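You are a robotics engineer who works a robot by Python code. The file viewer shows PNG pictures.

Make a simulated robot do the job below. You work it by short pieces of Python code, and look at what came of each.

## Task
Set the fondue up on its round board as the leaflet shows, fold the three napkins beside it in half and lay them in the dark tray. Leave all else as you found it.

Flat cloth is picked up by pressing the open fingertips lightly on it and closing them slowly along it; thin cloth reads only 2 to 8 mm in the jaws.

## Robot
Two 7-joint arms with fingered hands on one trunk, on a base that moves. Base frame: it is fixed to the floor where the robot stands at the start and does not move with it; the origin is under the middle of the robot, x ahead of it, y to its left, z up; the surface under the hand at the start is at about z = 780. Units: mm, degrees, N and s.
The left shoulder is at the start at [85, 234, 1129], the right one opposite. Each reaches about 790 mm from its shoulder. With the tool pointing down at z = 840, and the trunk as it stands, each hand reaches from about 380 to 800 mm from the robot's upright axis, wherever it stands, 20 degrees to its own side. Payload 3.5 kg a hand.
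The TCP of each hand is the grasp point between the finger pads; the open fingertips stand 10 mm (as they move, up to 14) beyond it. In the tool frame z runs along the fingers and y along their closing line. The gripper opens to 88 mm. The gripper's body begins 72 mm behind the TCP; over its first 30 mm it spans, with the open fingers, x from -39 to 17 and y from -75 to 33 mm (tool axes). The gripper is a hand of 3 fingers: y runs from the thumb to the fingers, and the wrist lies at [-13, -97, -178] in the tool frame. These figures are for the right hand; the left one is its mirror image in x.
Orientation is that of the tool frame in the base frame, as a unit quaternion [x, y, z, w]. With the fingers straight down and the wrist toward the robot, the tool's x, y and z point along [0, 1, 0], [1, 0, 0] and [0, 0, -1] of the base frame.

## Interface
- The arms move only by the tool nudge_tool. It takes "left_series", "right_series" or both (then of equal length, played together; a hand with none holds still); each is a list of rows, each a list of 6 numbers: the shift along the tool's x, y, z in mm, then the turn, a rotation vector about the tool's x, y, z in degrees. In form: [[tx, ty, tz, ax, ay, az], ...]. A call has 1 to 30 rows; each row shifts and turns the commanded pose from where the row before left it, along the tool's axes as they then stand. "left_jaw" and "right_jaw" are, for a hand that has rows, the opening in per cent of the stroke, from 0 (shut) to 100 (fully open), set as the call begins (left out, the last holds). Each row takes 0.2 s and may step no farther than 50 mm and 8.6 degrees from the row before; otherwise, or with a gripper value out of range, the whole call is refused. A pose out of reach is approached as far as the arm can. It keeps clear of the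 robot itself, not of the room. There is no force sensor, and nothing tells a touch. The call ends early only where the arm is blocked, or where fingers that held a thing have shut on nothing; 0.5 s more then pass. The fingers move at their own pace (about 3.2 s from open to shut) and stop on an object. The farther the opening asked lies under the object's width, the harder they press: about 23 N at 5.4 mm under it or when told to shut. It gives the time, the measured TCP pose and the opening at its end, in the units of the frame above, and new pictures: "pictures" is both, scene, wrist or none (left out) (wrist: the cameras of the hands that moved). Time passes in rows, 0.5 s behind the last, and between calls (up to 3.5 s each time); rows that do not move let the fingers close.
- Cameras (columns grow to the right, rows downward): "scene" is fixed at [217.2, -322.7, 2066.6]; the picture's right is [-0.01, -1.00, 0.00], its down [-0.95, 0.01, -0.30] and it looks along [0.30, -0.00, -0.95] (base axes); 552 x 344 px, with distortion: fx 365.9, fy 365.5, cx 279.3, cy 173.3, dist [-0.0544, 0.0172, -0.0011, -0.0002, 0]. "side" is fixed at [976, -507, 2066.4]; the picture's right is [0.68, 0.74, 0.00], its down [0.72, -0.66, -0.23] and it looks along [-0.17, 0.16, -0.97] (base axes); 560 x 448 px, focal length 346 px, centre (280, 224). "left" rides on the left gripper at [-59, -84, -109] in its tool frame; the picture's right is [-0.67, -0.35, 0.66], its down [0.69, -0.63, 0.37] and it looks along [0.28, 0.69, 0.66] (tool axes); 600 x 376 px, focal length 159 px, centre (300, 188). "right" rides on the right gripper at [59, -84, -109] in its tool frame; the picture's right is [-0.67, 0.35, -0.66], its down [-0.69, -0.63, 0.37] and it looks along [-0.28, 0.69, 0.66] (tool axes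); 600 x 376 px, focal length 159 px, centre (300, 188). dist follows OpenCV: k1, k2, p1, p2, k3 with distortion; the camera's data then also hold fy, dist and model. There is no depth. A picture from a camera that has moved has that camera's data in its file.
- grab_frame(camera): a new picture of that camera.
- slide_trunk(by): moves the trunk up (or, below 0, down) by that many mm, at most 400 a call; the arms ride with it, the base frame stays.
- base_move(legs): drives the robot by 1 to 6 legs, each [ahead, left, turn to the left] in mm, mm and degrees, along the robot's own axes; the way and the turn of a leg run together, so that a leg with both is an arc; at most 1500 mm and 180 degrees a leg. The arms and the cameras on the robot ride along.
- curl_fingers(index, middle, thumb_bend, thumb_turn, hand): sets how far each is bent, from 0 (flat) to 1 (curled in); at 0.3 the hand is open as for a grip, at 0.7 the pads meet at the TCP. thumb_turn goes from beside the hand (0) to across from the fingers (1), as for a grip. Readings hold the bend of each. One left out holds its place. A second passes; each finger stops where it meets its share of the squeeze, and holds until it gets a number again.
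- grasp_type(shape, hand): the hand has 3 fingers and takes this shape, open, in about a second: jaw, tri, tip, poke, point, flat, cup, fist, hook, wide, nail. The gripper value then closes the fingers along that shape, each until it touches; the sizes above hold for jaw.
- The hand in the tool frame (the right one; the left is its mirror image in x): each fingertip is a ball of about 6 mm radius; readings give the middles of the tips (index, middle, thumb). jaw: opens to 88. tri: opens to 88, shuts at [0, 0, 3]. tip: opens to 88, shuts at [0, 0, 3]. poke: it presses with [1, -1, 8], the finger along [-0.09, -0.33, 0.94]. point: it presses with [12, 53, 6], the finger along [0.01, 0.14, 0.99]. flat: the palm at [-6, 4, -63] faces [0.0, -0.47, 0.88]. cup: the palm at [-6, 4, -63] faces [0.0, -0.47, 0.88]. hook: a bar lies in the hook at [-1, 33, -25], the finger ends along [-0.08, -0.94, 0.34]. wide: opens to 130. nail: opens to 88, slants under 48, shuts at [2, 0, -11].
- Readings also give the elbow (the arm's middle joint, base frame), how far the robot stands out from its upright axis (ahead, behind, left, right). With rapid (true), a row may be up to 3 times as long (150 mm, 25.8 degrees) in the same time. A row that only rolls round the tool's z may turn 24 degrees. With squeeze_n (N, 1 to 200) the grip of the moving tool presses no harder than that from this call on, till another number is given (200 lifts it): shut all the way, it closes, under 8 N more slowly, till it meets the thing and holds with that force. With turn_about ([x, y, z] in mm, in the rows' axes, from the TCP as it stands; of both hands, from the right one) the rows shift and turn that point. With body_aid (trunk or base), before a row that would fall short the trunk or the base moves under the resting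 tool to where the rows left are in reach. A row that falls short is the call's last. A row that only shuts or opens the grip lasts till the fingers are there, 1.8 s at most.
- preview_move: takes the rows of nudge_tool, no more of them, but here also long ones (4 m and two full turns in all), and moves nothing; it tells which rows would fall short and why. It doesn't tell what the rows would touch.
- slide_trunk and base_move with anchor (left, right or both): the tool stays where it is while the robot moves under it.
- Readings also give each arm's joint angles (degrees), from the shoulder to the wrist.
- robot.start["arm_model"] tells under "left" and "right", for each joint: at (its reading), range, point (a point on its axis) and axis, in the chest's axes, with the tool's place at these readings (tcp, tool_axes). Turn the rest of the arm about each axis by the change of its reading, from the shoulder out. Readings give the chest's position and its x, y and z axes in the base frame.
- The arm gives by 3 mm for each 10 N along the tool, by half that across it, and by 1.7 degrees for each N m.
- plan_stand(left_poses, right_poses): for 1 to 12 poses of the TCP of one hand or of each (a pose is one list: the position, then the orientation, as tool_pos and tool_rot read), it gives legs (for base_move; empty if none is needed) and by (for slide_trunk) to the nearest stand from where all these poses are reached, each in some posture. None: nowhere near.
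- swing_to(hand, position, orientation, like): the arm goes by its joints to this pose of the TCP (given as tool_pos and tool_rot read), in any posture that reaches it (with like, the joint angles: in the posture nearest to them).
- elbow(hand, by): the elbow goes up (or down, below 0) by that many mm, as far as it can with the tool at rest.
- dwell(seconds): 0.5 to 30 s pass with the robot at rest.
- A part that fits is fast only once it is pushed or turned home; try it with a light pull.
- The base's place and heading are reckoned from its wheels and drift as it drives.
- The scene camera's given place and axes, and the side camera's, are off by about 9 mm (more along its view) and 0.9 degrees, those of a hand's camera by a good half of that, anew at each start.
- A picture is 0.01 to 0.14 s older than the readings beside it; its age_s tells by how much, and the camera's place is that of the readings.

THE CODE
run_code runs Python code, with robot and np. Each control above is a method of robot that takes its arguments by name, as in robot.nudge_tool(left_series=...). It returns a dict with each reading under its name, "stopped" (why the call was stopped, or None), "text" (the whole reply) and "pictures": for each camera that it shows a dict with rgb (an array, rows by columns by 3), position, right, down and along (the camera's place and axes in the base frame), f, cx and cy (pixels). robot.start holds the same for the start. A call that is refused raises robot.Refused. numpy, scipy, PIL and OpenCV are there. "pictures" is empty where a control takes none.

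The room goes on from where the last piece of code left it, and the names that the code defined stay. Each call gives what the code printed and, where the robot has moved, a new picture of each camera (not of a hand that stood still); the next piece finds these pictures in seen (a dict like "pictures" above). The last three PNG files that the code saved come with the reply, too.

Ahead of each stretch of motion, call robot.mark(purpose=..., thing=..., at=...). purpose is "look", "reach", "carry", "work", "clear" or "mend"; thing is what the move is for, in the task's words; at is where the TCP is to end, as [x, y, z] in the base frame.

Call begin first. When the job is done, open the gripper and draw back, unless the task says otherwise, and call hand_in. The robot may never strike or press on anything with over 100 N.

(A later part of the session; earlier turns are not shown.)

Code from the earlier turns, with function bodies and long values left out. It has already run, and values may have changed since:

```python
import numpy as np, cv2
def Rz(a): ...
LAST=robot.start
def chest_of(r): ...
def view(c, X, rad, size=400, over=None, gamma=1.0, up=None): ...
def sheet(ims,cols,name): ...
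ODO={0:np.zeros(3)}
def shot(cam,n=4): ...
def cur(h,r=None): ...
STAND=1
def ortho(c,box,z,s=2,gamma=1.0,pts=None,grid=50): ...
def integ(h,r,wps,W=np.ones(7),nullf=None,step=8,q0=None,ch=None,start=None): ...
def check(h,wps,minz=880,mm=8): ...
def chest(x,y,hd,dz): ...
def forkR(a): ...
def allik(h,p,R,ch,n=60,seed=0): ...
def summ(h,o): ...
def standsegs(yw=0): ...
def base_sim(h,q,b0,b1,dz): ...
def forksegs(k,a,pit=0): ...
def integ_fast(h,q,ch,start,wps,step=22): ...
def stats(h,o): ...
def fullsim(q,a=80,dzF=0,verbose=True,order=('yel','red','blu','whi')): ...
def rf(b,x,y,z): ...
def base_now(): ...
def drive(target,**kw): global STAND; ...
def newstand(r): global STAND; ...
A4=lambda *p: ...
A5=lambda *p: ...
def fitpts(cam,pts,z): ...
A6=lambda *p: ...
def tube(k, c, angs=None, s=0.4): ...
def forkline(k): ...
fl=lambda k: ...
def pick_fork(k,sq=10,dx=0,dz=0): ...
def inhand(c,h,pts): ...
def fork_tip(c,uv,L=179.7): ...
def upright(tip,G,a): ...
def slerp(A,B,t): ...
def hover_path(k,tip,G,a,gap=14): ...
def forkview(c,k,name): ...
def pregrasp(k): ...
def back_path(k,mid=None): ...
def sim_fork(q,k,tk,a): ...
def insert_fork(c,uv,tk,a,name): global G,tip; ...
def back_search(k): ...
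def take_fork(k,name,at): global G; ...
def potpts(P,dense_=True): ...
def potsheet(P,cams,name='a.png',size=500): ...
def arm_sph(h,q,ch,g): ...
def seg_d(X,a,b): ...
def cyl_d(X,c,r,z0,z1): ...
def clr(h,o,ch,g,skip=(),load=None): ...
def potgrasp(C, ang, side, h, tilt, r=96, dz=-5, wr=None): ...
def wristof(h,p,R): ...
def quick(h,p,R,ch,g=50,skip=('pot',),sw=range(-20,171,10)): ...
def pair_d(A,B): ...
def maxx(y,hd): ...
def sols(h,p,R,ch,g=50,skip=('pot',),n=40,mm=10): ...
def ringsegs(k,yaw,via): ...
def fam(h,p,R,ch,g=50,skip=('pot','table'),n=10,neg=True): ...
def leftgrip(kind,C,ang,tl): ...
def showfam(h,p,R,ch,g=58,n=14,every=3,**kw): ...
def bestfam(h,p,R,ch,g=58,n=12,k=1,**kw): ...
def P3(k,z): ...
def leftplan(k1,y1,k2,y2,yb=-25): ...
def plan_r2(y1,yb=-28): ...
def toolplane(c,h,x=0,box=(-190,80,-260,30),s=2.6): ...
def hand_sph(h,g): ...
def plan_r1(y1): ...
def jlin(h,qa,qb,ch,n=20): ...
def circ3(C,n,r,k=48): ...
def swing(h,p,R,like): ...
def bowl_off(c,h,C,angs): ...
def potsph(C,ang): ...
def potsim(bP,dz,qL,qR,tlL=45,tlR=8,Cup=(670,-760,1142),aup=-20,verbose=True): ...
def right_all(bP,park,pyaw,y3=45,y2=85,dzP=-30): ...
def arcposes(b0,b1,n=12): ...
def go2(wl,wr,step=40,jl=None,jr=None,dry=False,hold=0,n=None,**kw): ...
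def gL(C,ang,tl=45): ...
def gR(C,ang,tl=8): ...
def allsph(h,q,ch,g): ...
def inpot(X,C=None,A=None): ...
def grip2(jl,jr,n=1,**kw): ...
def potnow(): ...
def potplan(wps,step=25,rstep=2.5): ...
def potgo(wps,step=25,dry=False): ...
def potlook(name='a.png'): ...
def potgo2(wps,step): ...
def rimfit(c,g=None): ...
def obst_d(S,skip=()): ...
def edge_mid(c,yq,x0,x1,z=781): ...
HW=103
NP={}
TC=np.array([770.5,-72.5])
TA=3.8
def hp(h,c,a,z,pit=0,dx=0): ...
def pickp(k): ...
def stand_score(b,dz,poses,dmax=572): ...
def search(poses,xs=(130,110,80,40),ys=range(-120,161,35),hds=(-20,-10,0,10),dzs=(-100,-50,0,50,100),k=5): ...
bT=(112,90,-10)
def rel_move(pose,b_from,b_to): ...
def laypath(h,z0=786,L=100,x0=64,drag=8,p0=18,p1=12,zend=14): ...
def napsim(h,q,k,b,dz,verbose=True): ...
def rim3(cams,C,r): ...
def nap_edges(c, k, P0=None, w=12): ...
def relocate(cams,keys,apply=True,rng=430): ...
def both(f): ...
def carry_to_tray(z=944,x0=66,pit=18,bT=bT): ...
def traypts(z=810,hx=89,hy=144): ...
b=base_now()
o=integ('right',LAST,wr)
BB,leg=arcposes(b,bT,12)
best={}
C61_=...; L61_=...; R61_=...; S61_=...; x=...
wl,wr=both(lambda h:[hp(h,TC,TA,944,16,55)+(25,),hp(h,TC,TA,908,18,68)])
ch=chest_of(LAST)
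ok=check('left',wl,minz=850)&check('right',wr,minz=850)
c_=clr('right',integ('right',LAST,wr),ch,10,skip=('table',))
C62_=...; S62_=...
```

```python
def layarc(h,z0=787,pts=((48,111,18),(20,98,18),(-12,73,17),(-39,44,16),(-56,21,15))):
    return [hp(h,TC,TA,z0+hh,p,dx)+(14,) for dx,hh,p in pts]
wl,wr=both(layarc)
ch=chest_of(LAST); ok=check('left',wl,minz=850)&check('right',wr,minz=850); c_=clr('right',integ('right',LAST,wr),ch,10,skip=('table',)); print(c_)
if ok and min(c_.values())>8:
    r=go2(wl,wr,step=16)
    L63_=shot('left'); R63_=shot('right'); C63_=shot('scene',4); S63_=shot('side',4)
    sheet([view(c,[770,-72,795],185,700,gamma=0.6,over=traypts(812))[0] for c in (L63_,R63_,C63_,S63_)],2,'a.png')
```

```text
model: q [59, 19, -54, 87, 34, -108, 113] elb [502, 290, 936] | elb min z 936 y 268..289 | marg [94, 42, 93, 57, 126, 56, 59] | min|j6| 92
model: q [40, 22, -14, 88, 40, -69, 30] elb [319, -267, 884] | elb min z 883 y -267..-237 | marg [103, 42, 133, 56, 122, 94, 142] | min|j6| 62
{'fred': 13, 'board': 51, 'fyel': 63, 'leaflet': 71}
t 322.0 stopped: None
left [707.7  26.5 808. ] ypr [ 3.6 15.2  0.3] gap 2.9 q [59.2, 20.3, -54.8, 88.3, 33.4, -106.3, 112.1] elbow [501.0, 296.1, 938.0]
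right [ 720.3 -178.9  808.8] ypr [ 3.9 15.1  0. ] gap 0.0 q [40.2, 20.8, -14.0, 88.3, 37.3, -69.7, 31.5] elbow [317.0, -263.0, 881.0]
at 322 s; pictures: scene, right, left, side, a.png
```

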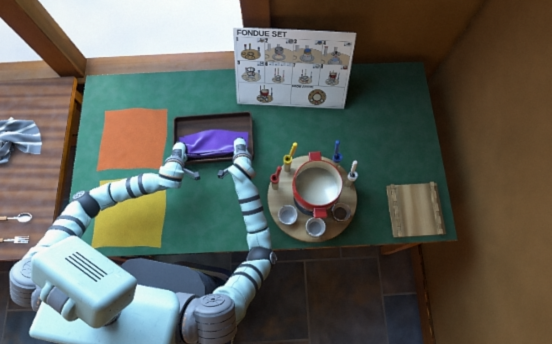

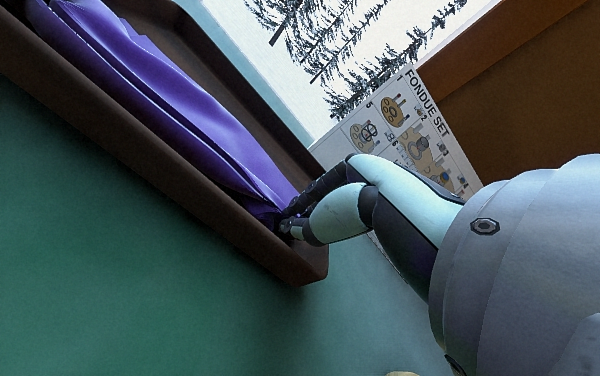

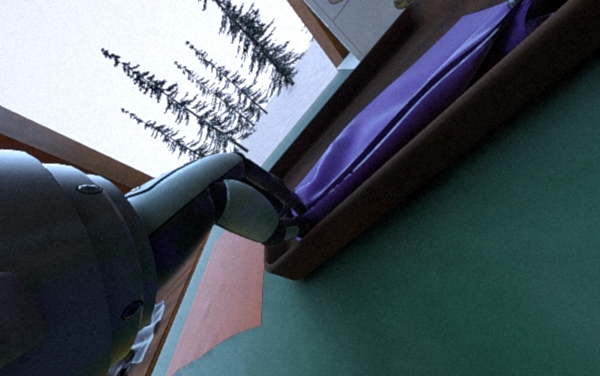

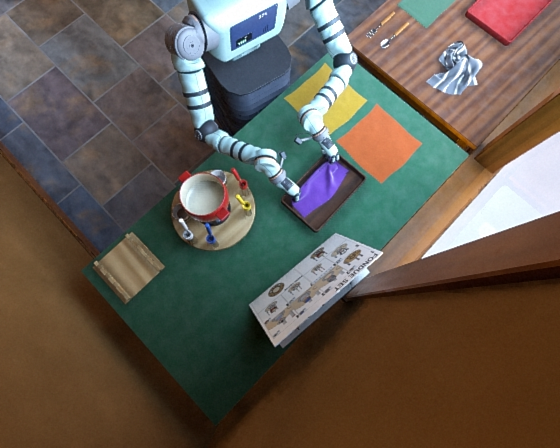

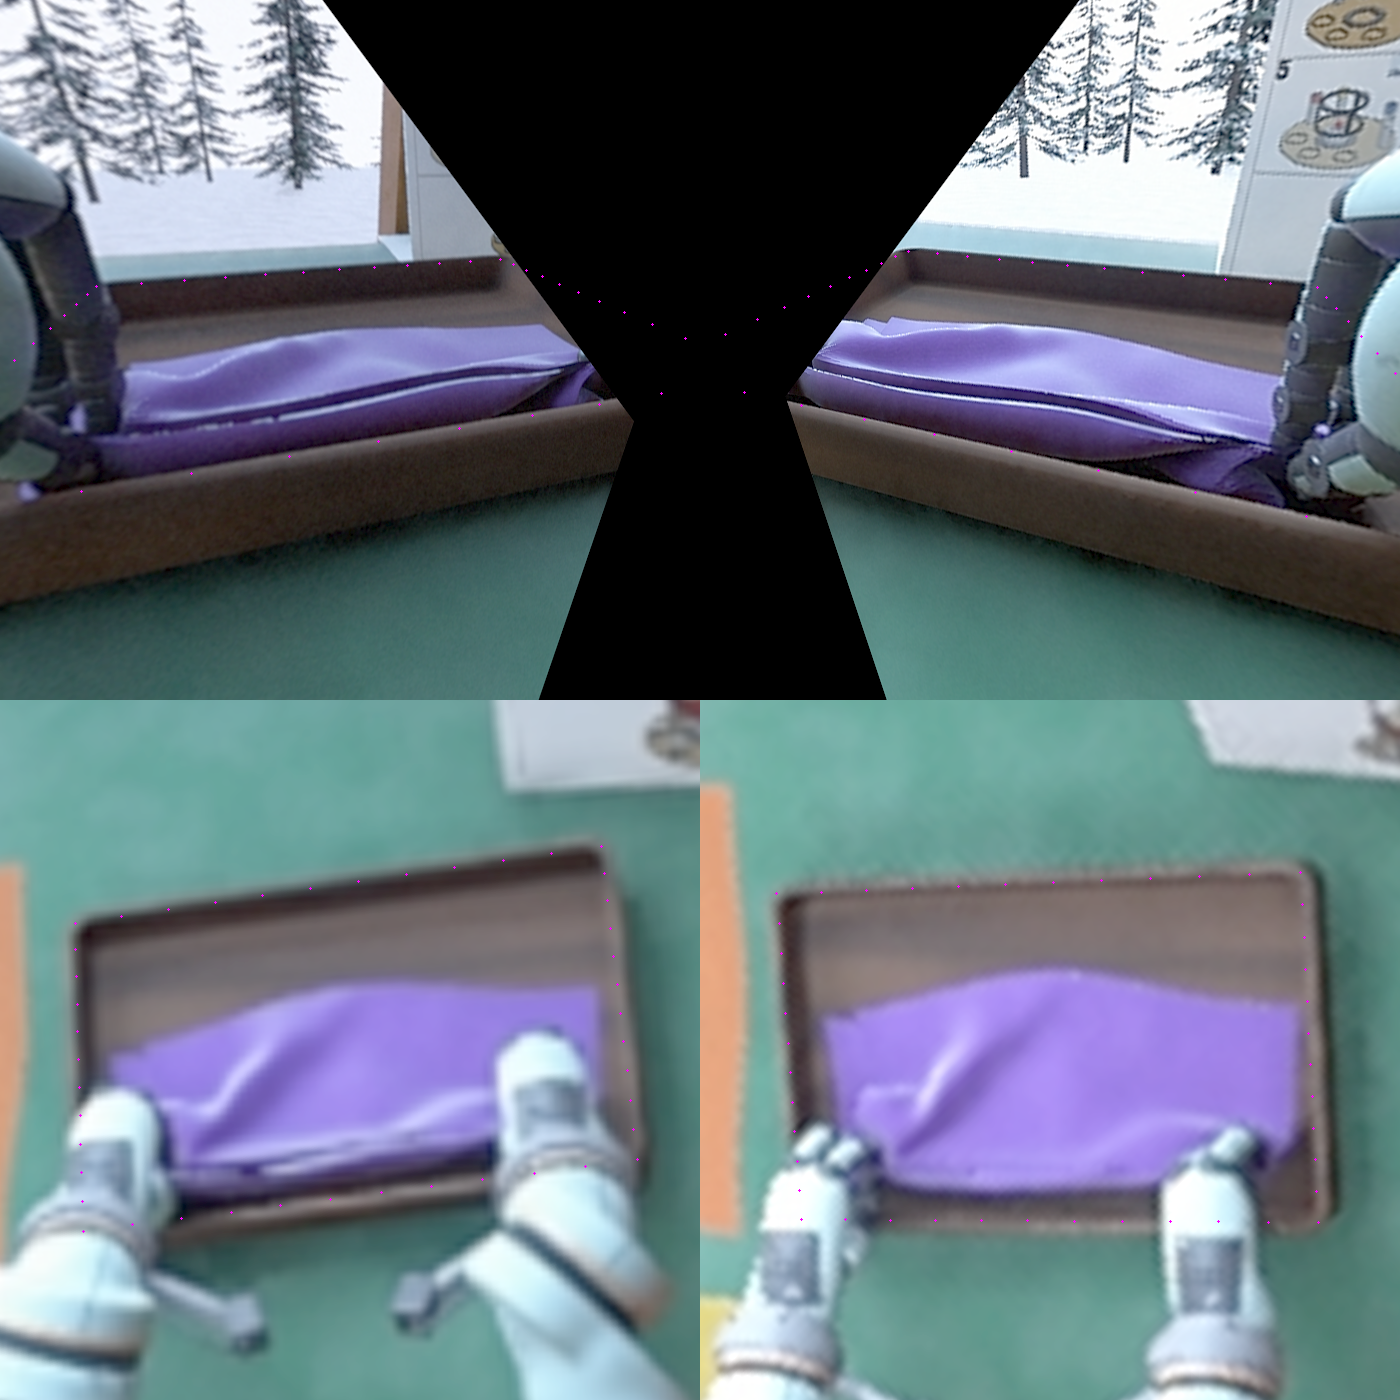

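```python
robot.mark(purpose='clear',thing='purple napkin',at=[700,-76,900])
r=grip2(22,22)
wl,wr=both(lambda h:[hp(h,TC,TA,830,12,-60)+(12,),hp(h,TC,TA,895,5,-75)])
r=go2(wl,wr,step=20)
def traylook(name='a.png',z=792):
    l=shot('left'); r_=shot('right'); c=shot('scene',6); s=shot('side',6)
    sheet([view(l,[770,-60,795],170,700,gamma=0.6)[0],view(r_,[770,-85,795],170,700,gamma=0.6)[0]],2,name)
    sheet([ortho(k,(660,885,-235,90),z,2.6,0.7,grid=25) for k in (l,r_,c,s)],2,'b.png'); return l,r_,c,s
L64_,R64_,C64_,S64_=traylook()
```

```text
t 323.3 stopped: None
left [707.8  26.8 807.5] ypr [ 3.6 15.2  0.3] gap 20.9 q [59.1, 20.3, -54.8, 88.3, 33.4, -106.2, 112.1] elbow [501.0, 296.0, 937.0]
right [ 720.5 -178.8  809. ] ypr [ 3.9 15.1  0. ] gap 21.2 q [40.3, 20.8, -14.0, 88.3, 37.3, -69.8, 31.5] elbow [317.0, -263.0, 881.0]
[[-5.1, 17.4, 3.2], [10.4, 18.2, 1.9], [0.0, -18.1, 2.4]] [[4.6, 17.2, 4.2], [-8.7, 17.4, 3.8], [0.0, -18.5, 2.7]]
t 324.9 stopped: None
left [689.2  25.2 895.7] ypr [4.1 4.9 0. ] gap 21.2 q [63.0, 16.7, -39.3, 94.5, 56.2, -130.4, 112.3] elbow [512.0, 273.0, 955.0]
right [ 703.  -180.6  894.9] ypr [ 4.   5.1 -0.4] gap 21.2 q [50.0, 21.6, -8.9, 93.8, 54.9, -102.7, 43.3] elbow [359.0, -266.0, 917.0]
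at 325 s; pictures: scene, right, left, side, a.png, b.png
```

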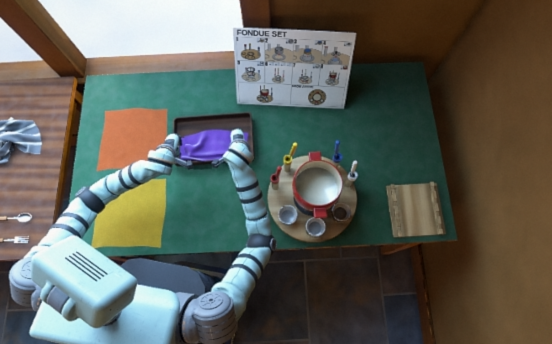

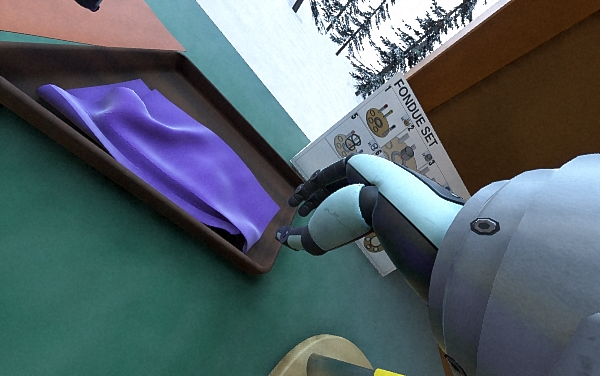

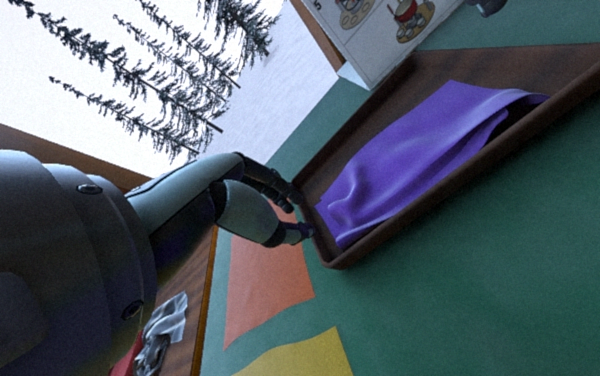

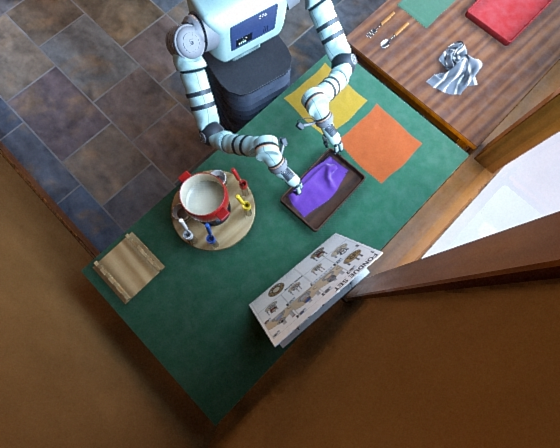

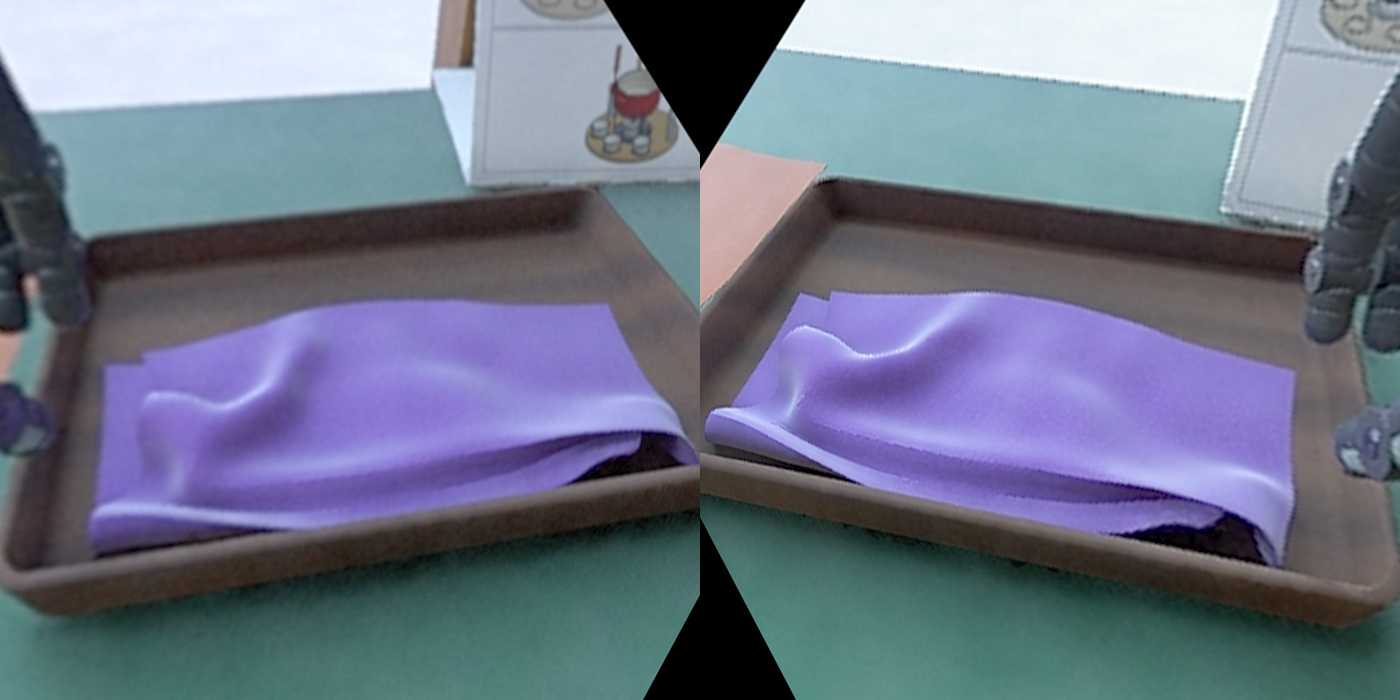

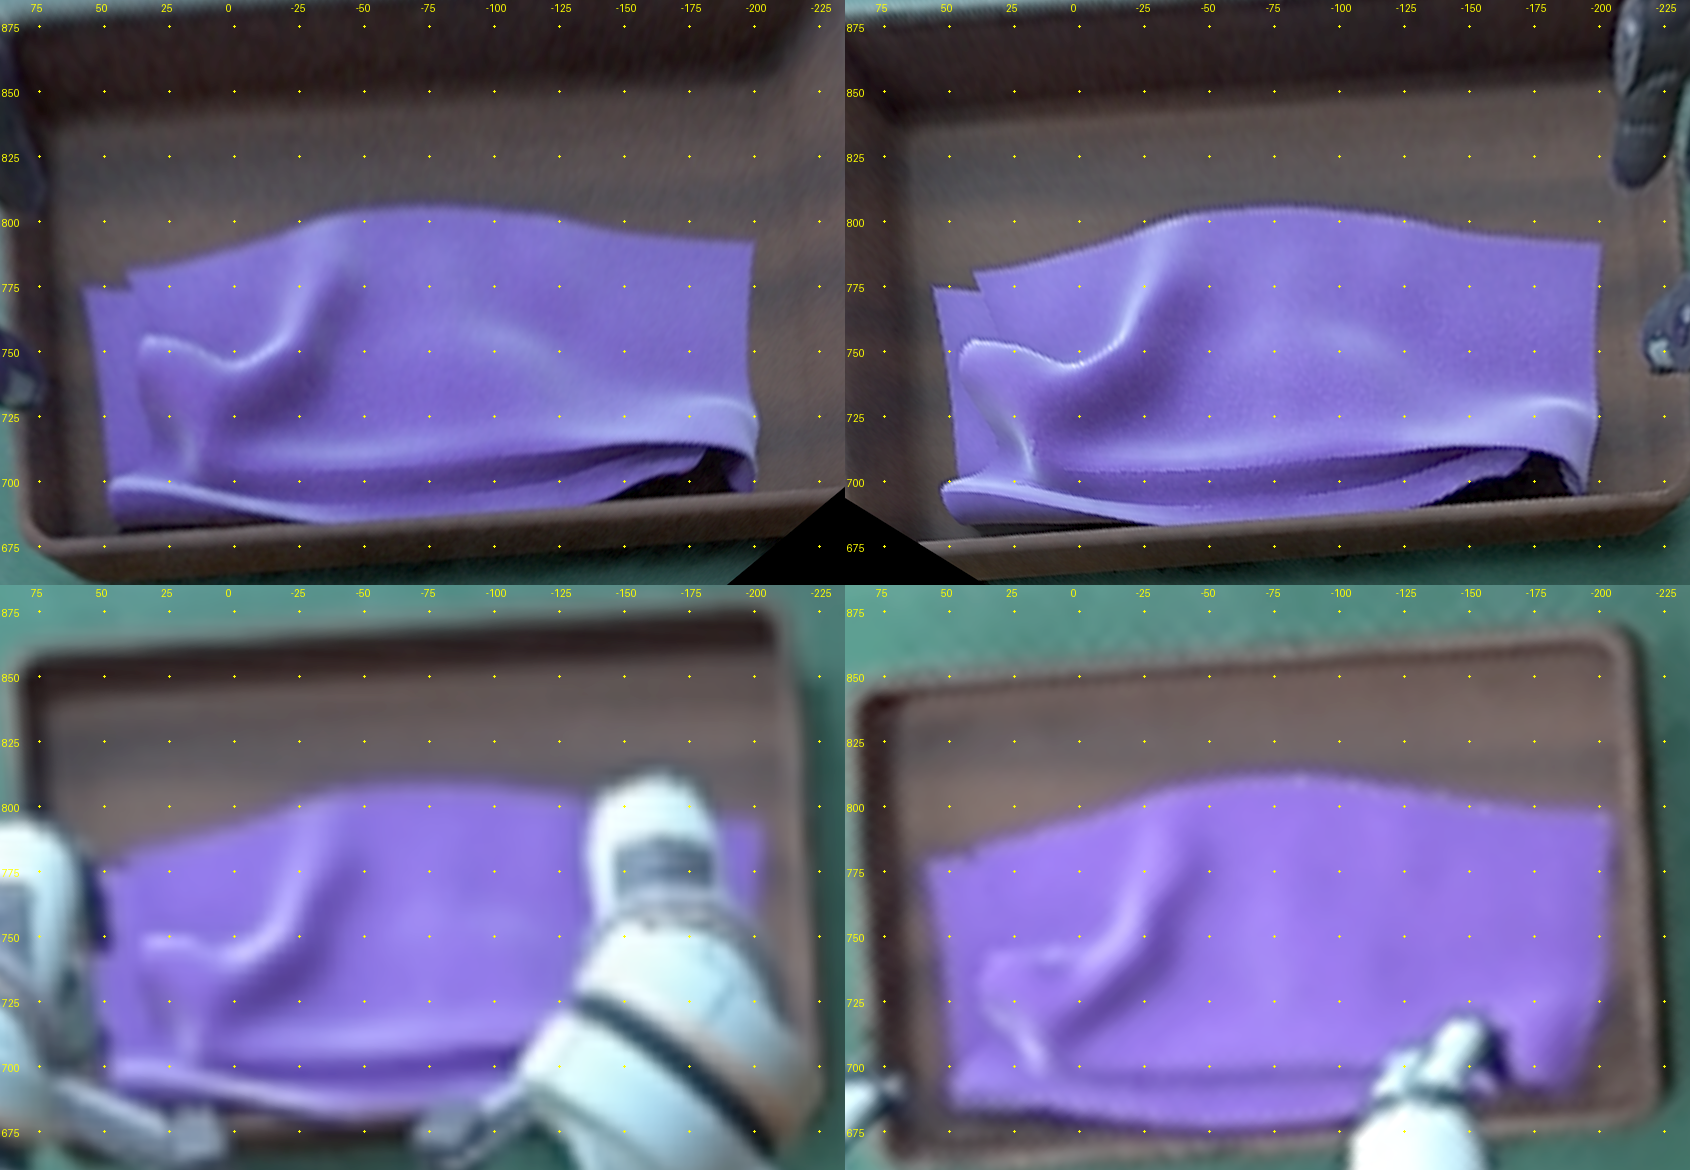

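```python
import inspect
print(NP, TC, TA, HW)
l,r,c,s=traylook()
```

```text
{'purple': (array([499.05208333, -70.16233271]), np.float64(0.7126838003356151)), 'yellow': (array([489.32986111, 219.80011476]), np.float64(0.5852217321537846)), 'orange': (array([778.63888889, 239.58765362]), np.float64(0.7262021128190943))} [770.5 -72.5] 3.8 103
at 325 s; pictures: a.png, b.png
```

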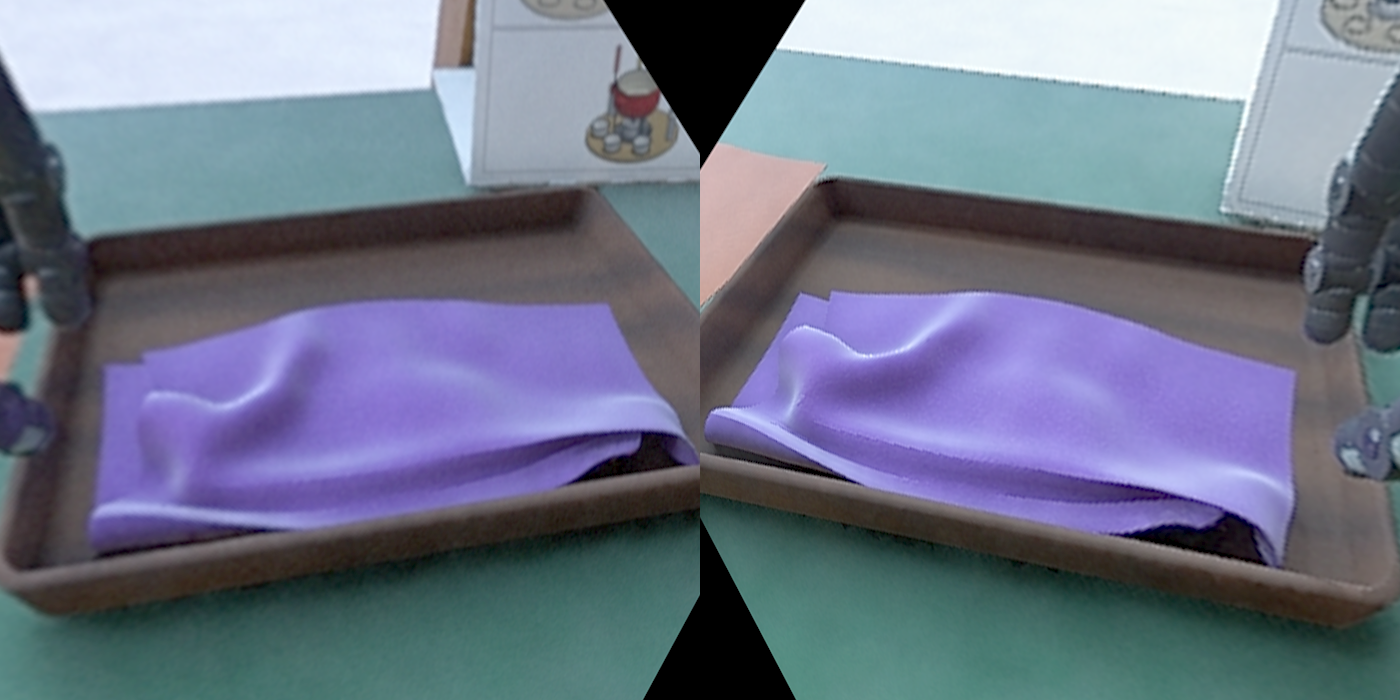

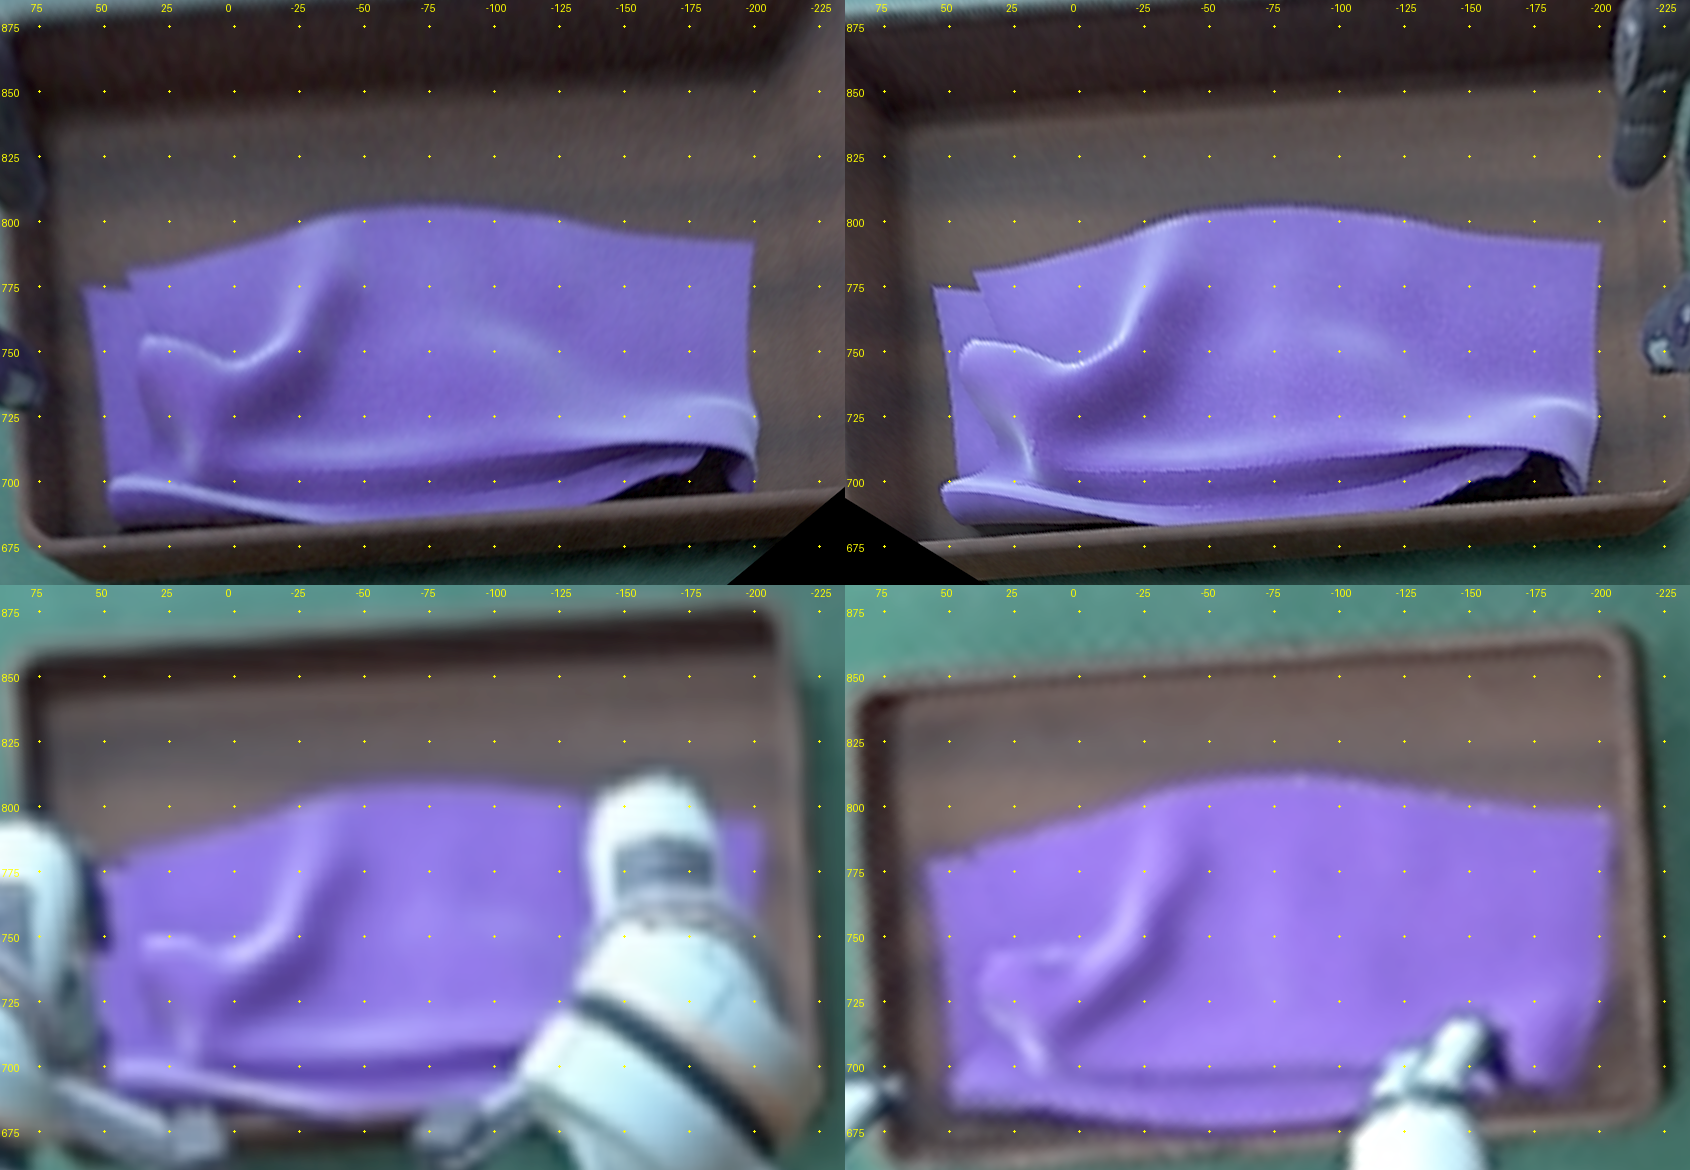

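```python
import re
names=sorted([k for k in globals() if re.match(r'^[LRCS]\d+_$',k)],key=lambda k:(int(k[1:-1]),k[0]))
print(names[-40:])
for k in names[-32:]:
    c_=globals()[k]
    if k[0]=='L': print(k,np.round(cur('left',c_['rd'])[0]),np.round(cur('right',c_['rd'])[0]),c_['rd'].get('time'))
print(LAST.keys())
sheet([view(l,[715,-150,795],75,800,gamma=0.55)[0],view(r,[715,-150,795],75,800,gamma=0.55)[0]],2,'a.png')
sheet([view(l,[735,20,795],75,800,gamma=0.7)[0],view(r,[735,20,795],75,800,gamma=0.7)[0]],2,'b.png')
```

```text
['L51_', 'R51_', 'L52_', 'R52_', 'L53_', 'R53_', 'C54_', 'S54_', 'L55_', 'R55_', 'L56_', 'R56_', 'L57_', 'R57_', 'L58_', 'R58_', 'C59_', 'L59_', 'R59_', 'S59_', 'C60_', 'L60_', 'R60_', 'S60_', 'C61_', 'L61_', 'R61_', 'S61_', 'C62_', 'L62_', 'R62_', 'S62_', 'C63_', 'L63_', 'R63_', 'S63_', 'C64_', 'L64_', 'R64_', 'S64_']
L55_ [ 420. -434. 1116.] [ 619. -429. 1126.] 292.0
L56_ [ 406.  -85. 1118.] [ 577. -186. 1128.] 295.9
L57_ [498.  36. 849.] [ 500. -169.  850.] 301.5
L58_ [497.  35. 791.] [ 501. -173.  790.] 303.9
L59_ [497.  34. 791.] [ 501. -173.  790.] 307.8
L60_ [508.  34. 913.] [ 511. -172.  913.] 310.2
L61_ [674.  74. 944.] [ 672. -132.  944.] 314.3
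L62_ [832.  34. 908.] [ 845. -171.  908.] 318.8
L63_ [708.  27. 808.] [ 720. -179.  809.] 322.0
L64_ [689.  25. 896.] [ 703. -181.  895.] 324.9
dict_keys(['stopped', 'text', 'time', 'left_tool_pos', 'left_tool_rot', 'left_finger_gap', 'left_shape', 'left_bend', 'left_fingertips', 'left_joint angles', 'left_elbow', 'right_tool_pos', 'right_tool_rot', 'right_finger_gap', 'right_shape', 'right_bend', 'right_fingertips', 'right_joint angles', 'right_elbow', "left joints allow a turn about the tool's z of", "right joints allow a turn about the tool's z of", 'trunk travel left (down, up)', 'robot x, y, heading', 'stands out', 'chest position', 'chest axes', 'pictures'])
at 325 s; pictures: a.png, b.png
```

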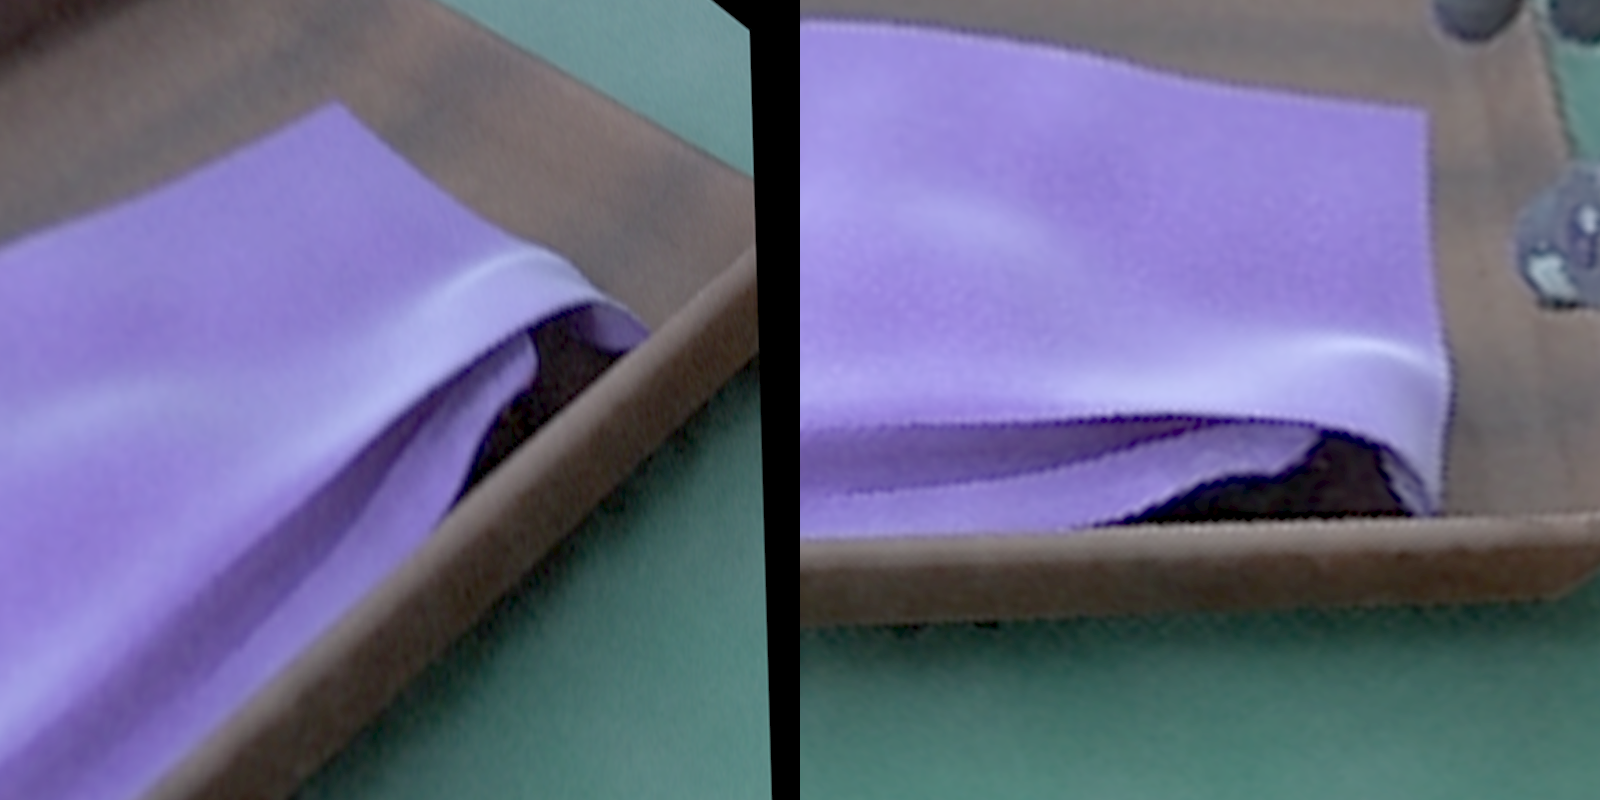

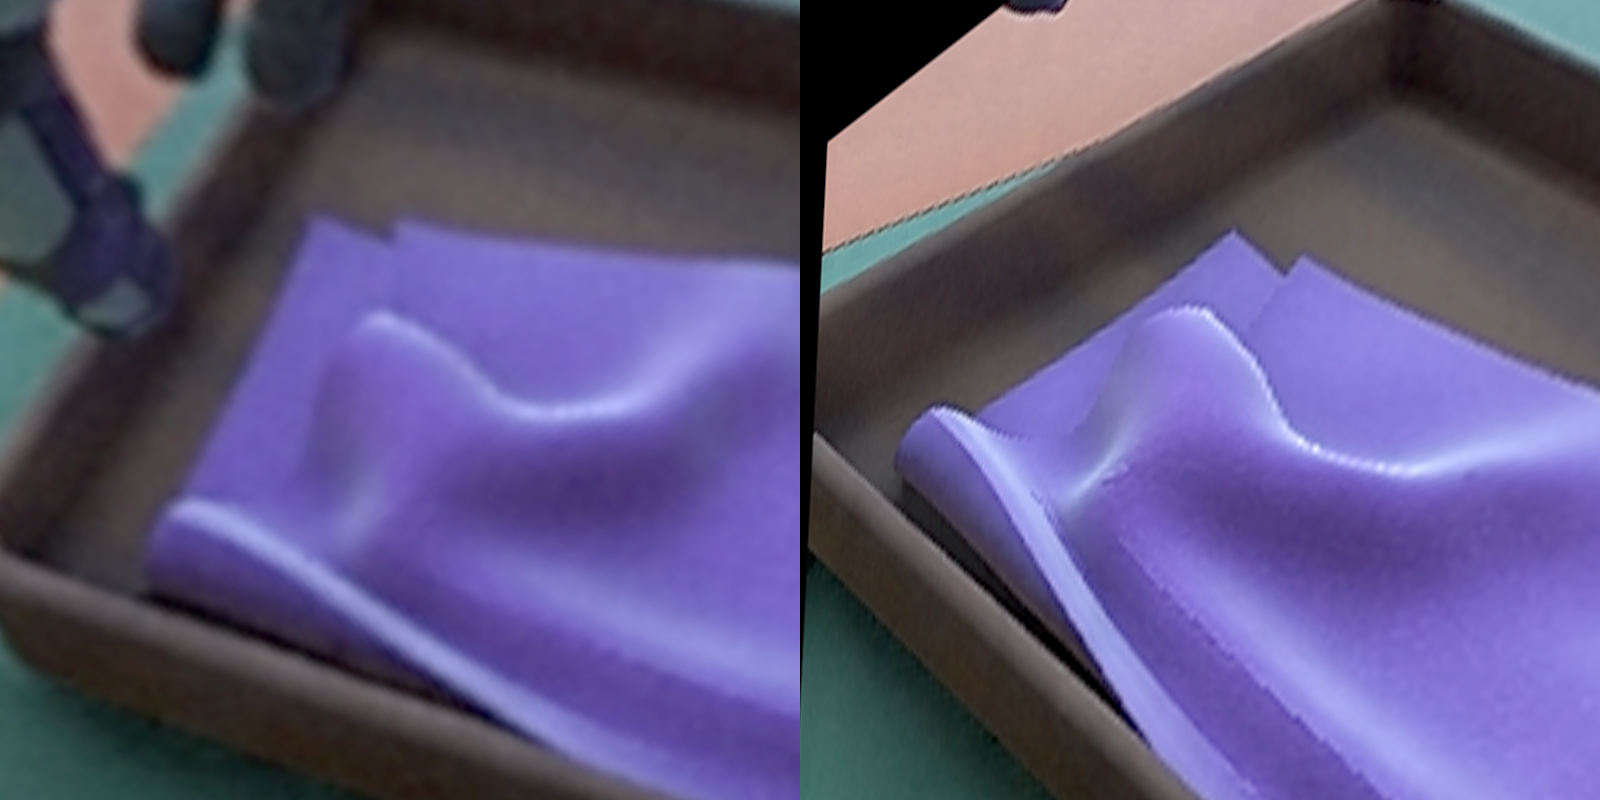

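```python
def mid(c_): return (cur('left',c_['rd'])[0]+cur('right',c_['rd'])[0])/2
ims=[]
for n in (59,60,62,63):
    for s_ in 'LR':
        c_=globals()[f'{s_}{n}_']; m=mid(c_)+[0,0,-40 if n in (60,62) else -5]
        ims.append(view(c_,m,170,800,gamma=0.7)[0])
sheet(ims[:4],2,'a.png'); sheet(ims[4:],2,'b.png')
sheet([ortho(k,(640,900,-250,100),795,2.2,0.7,grid=25) for k in (C62_,S62_,C63_,S63_)],2,'c.png')
```

```text
at 325 s; pictures: a.png, b.png, c.png
```

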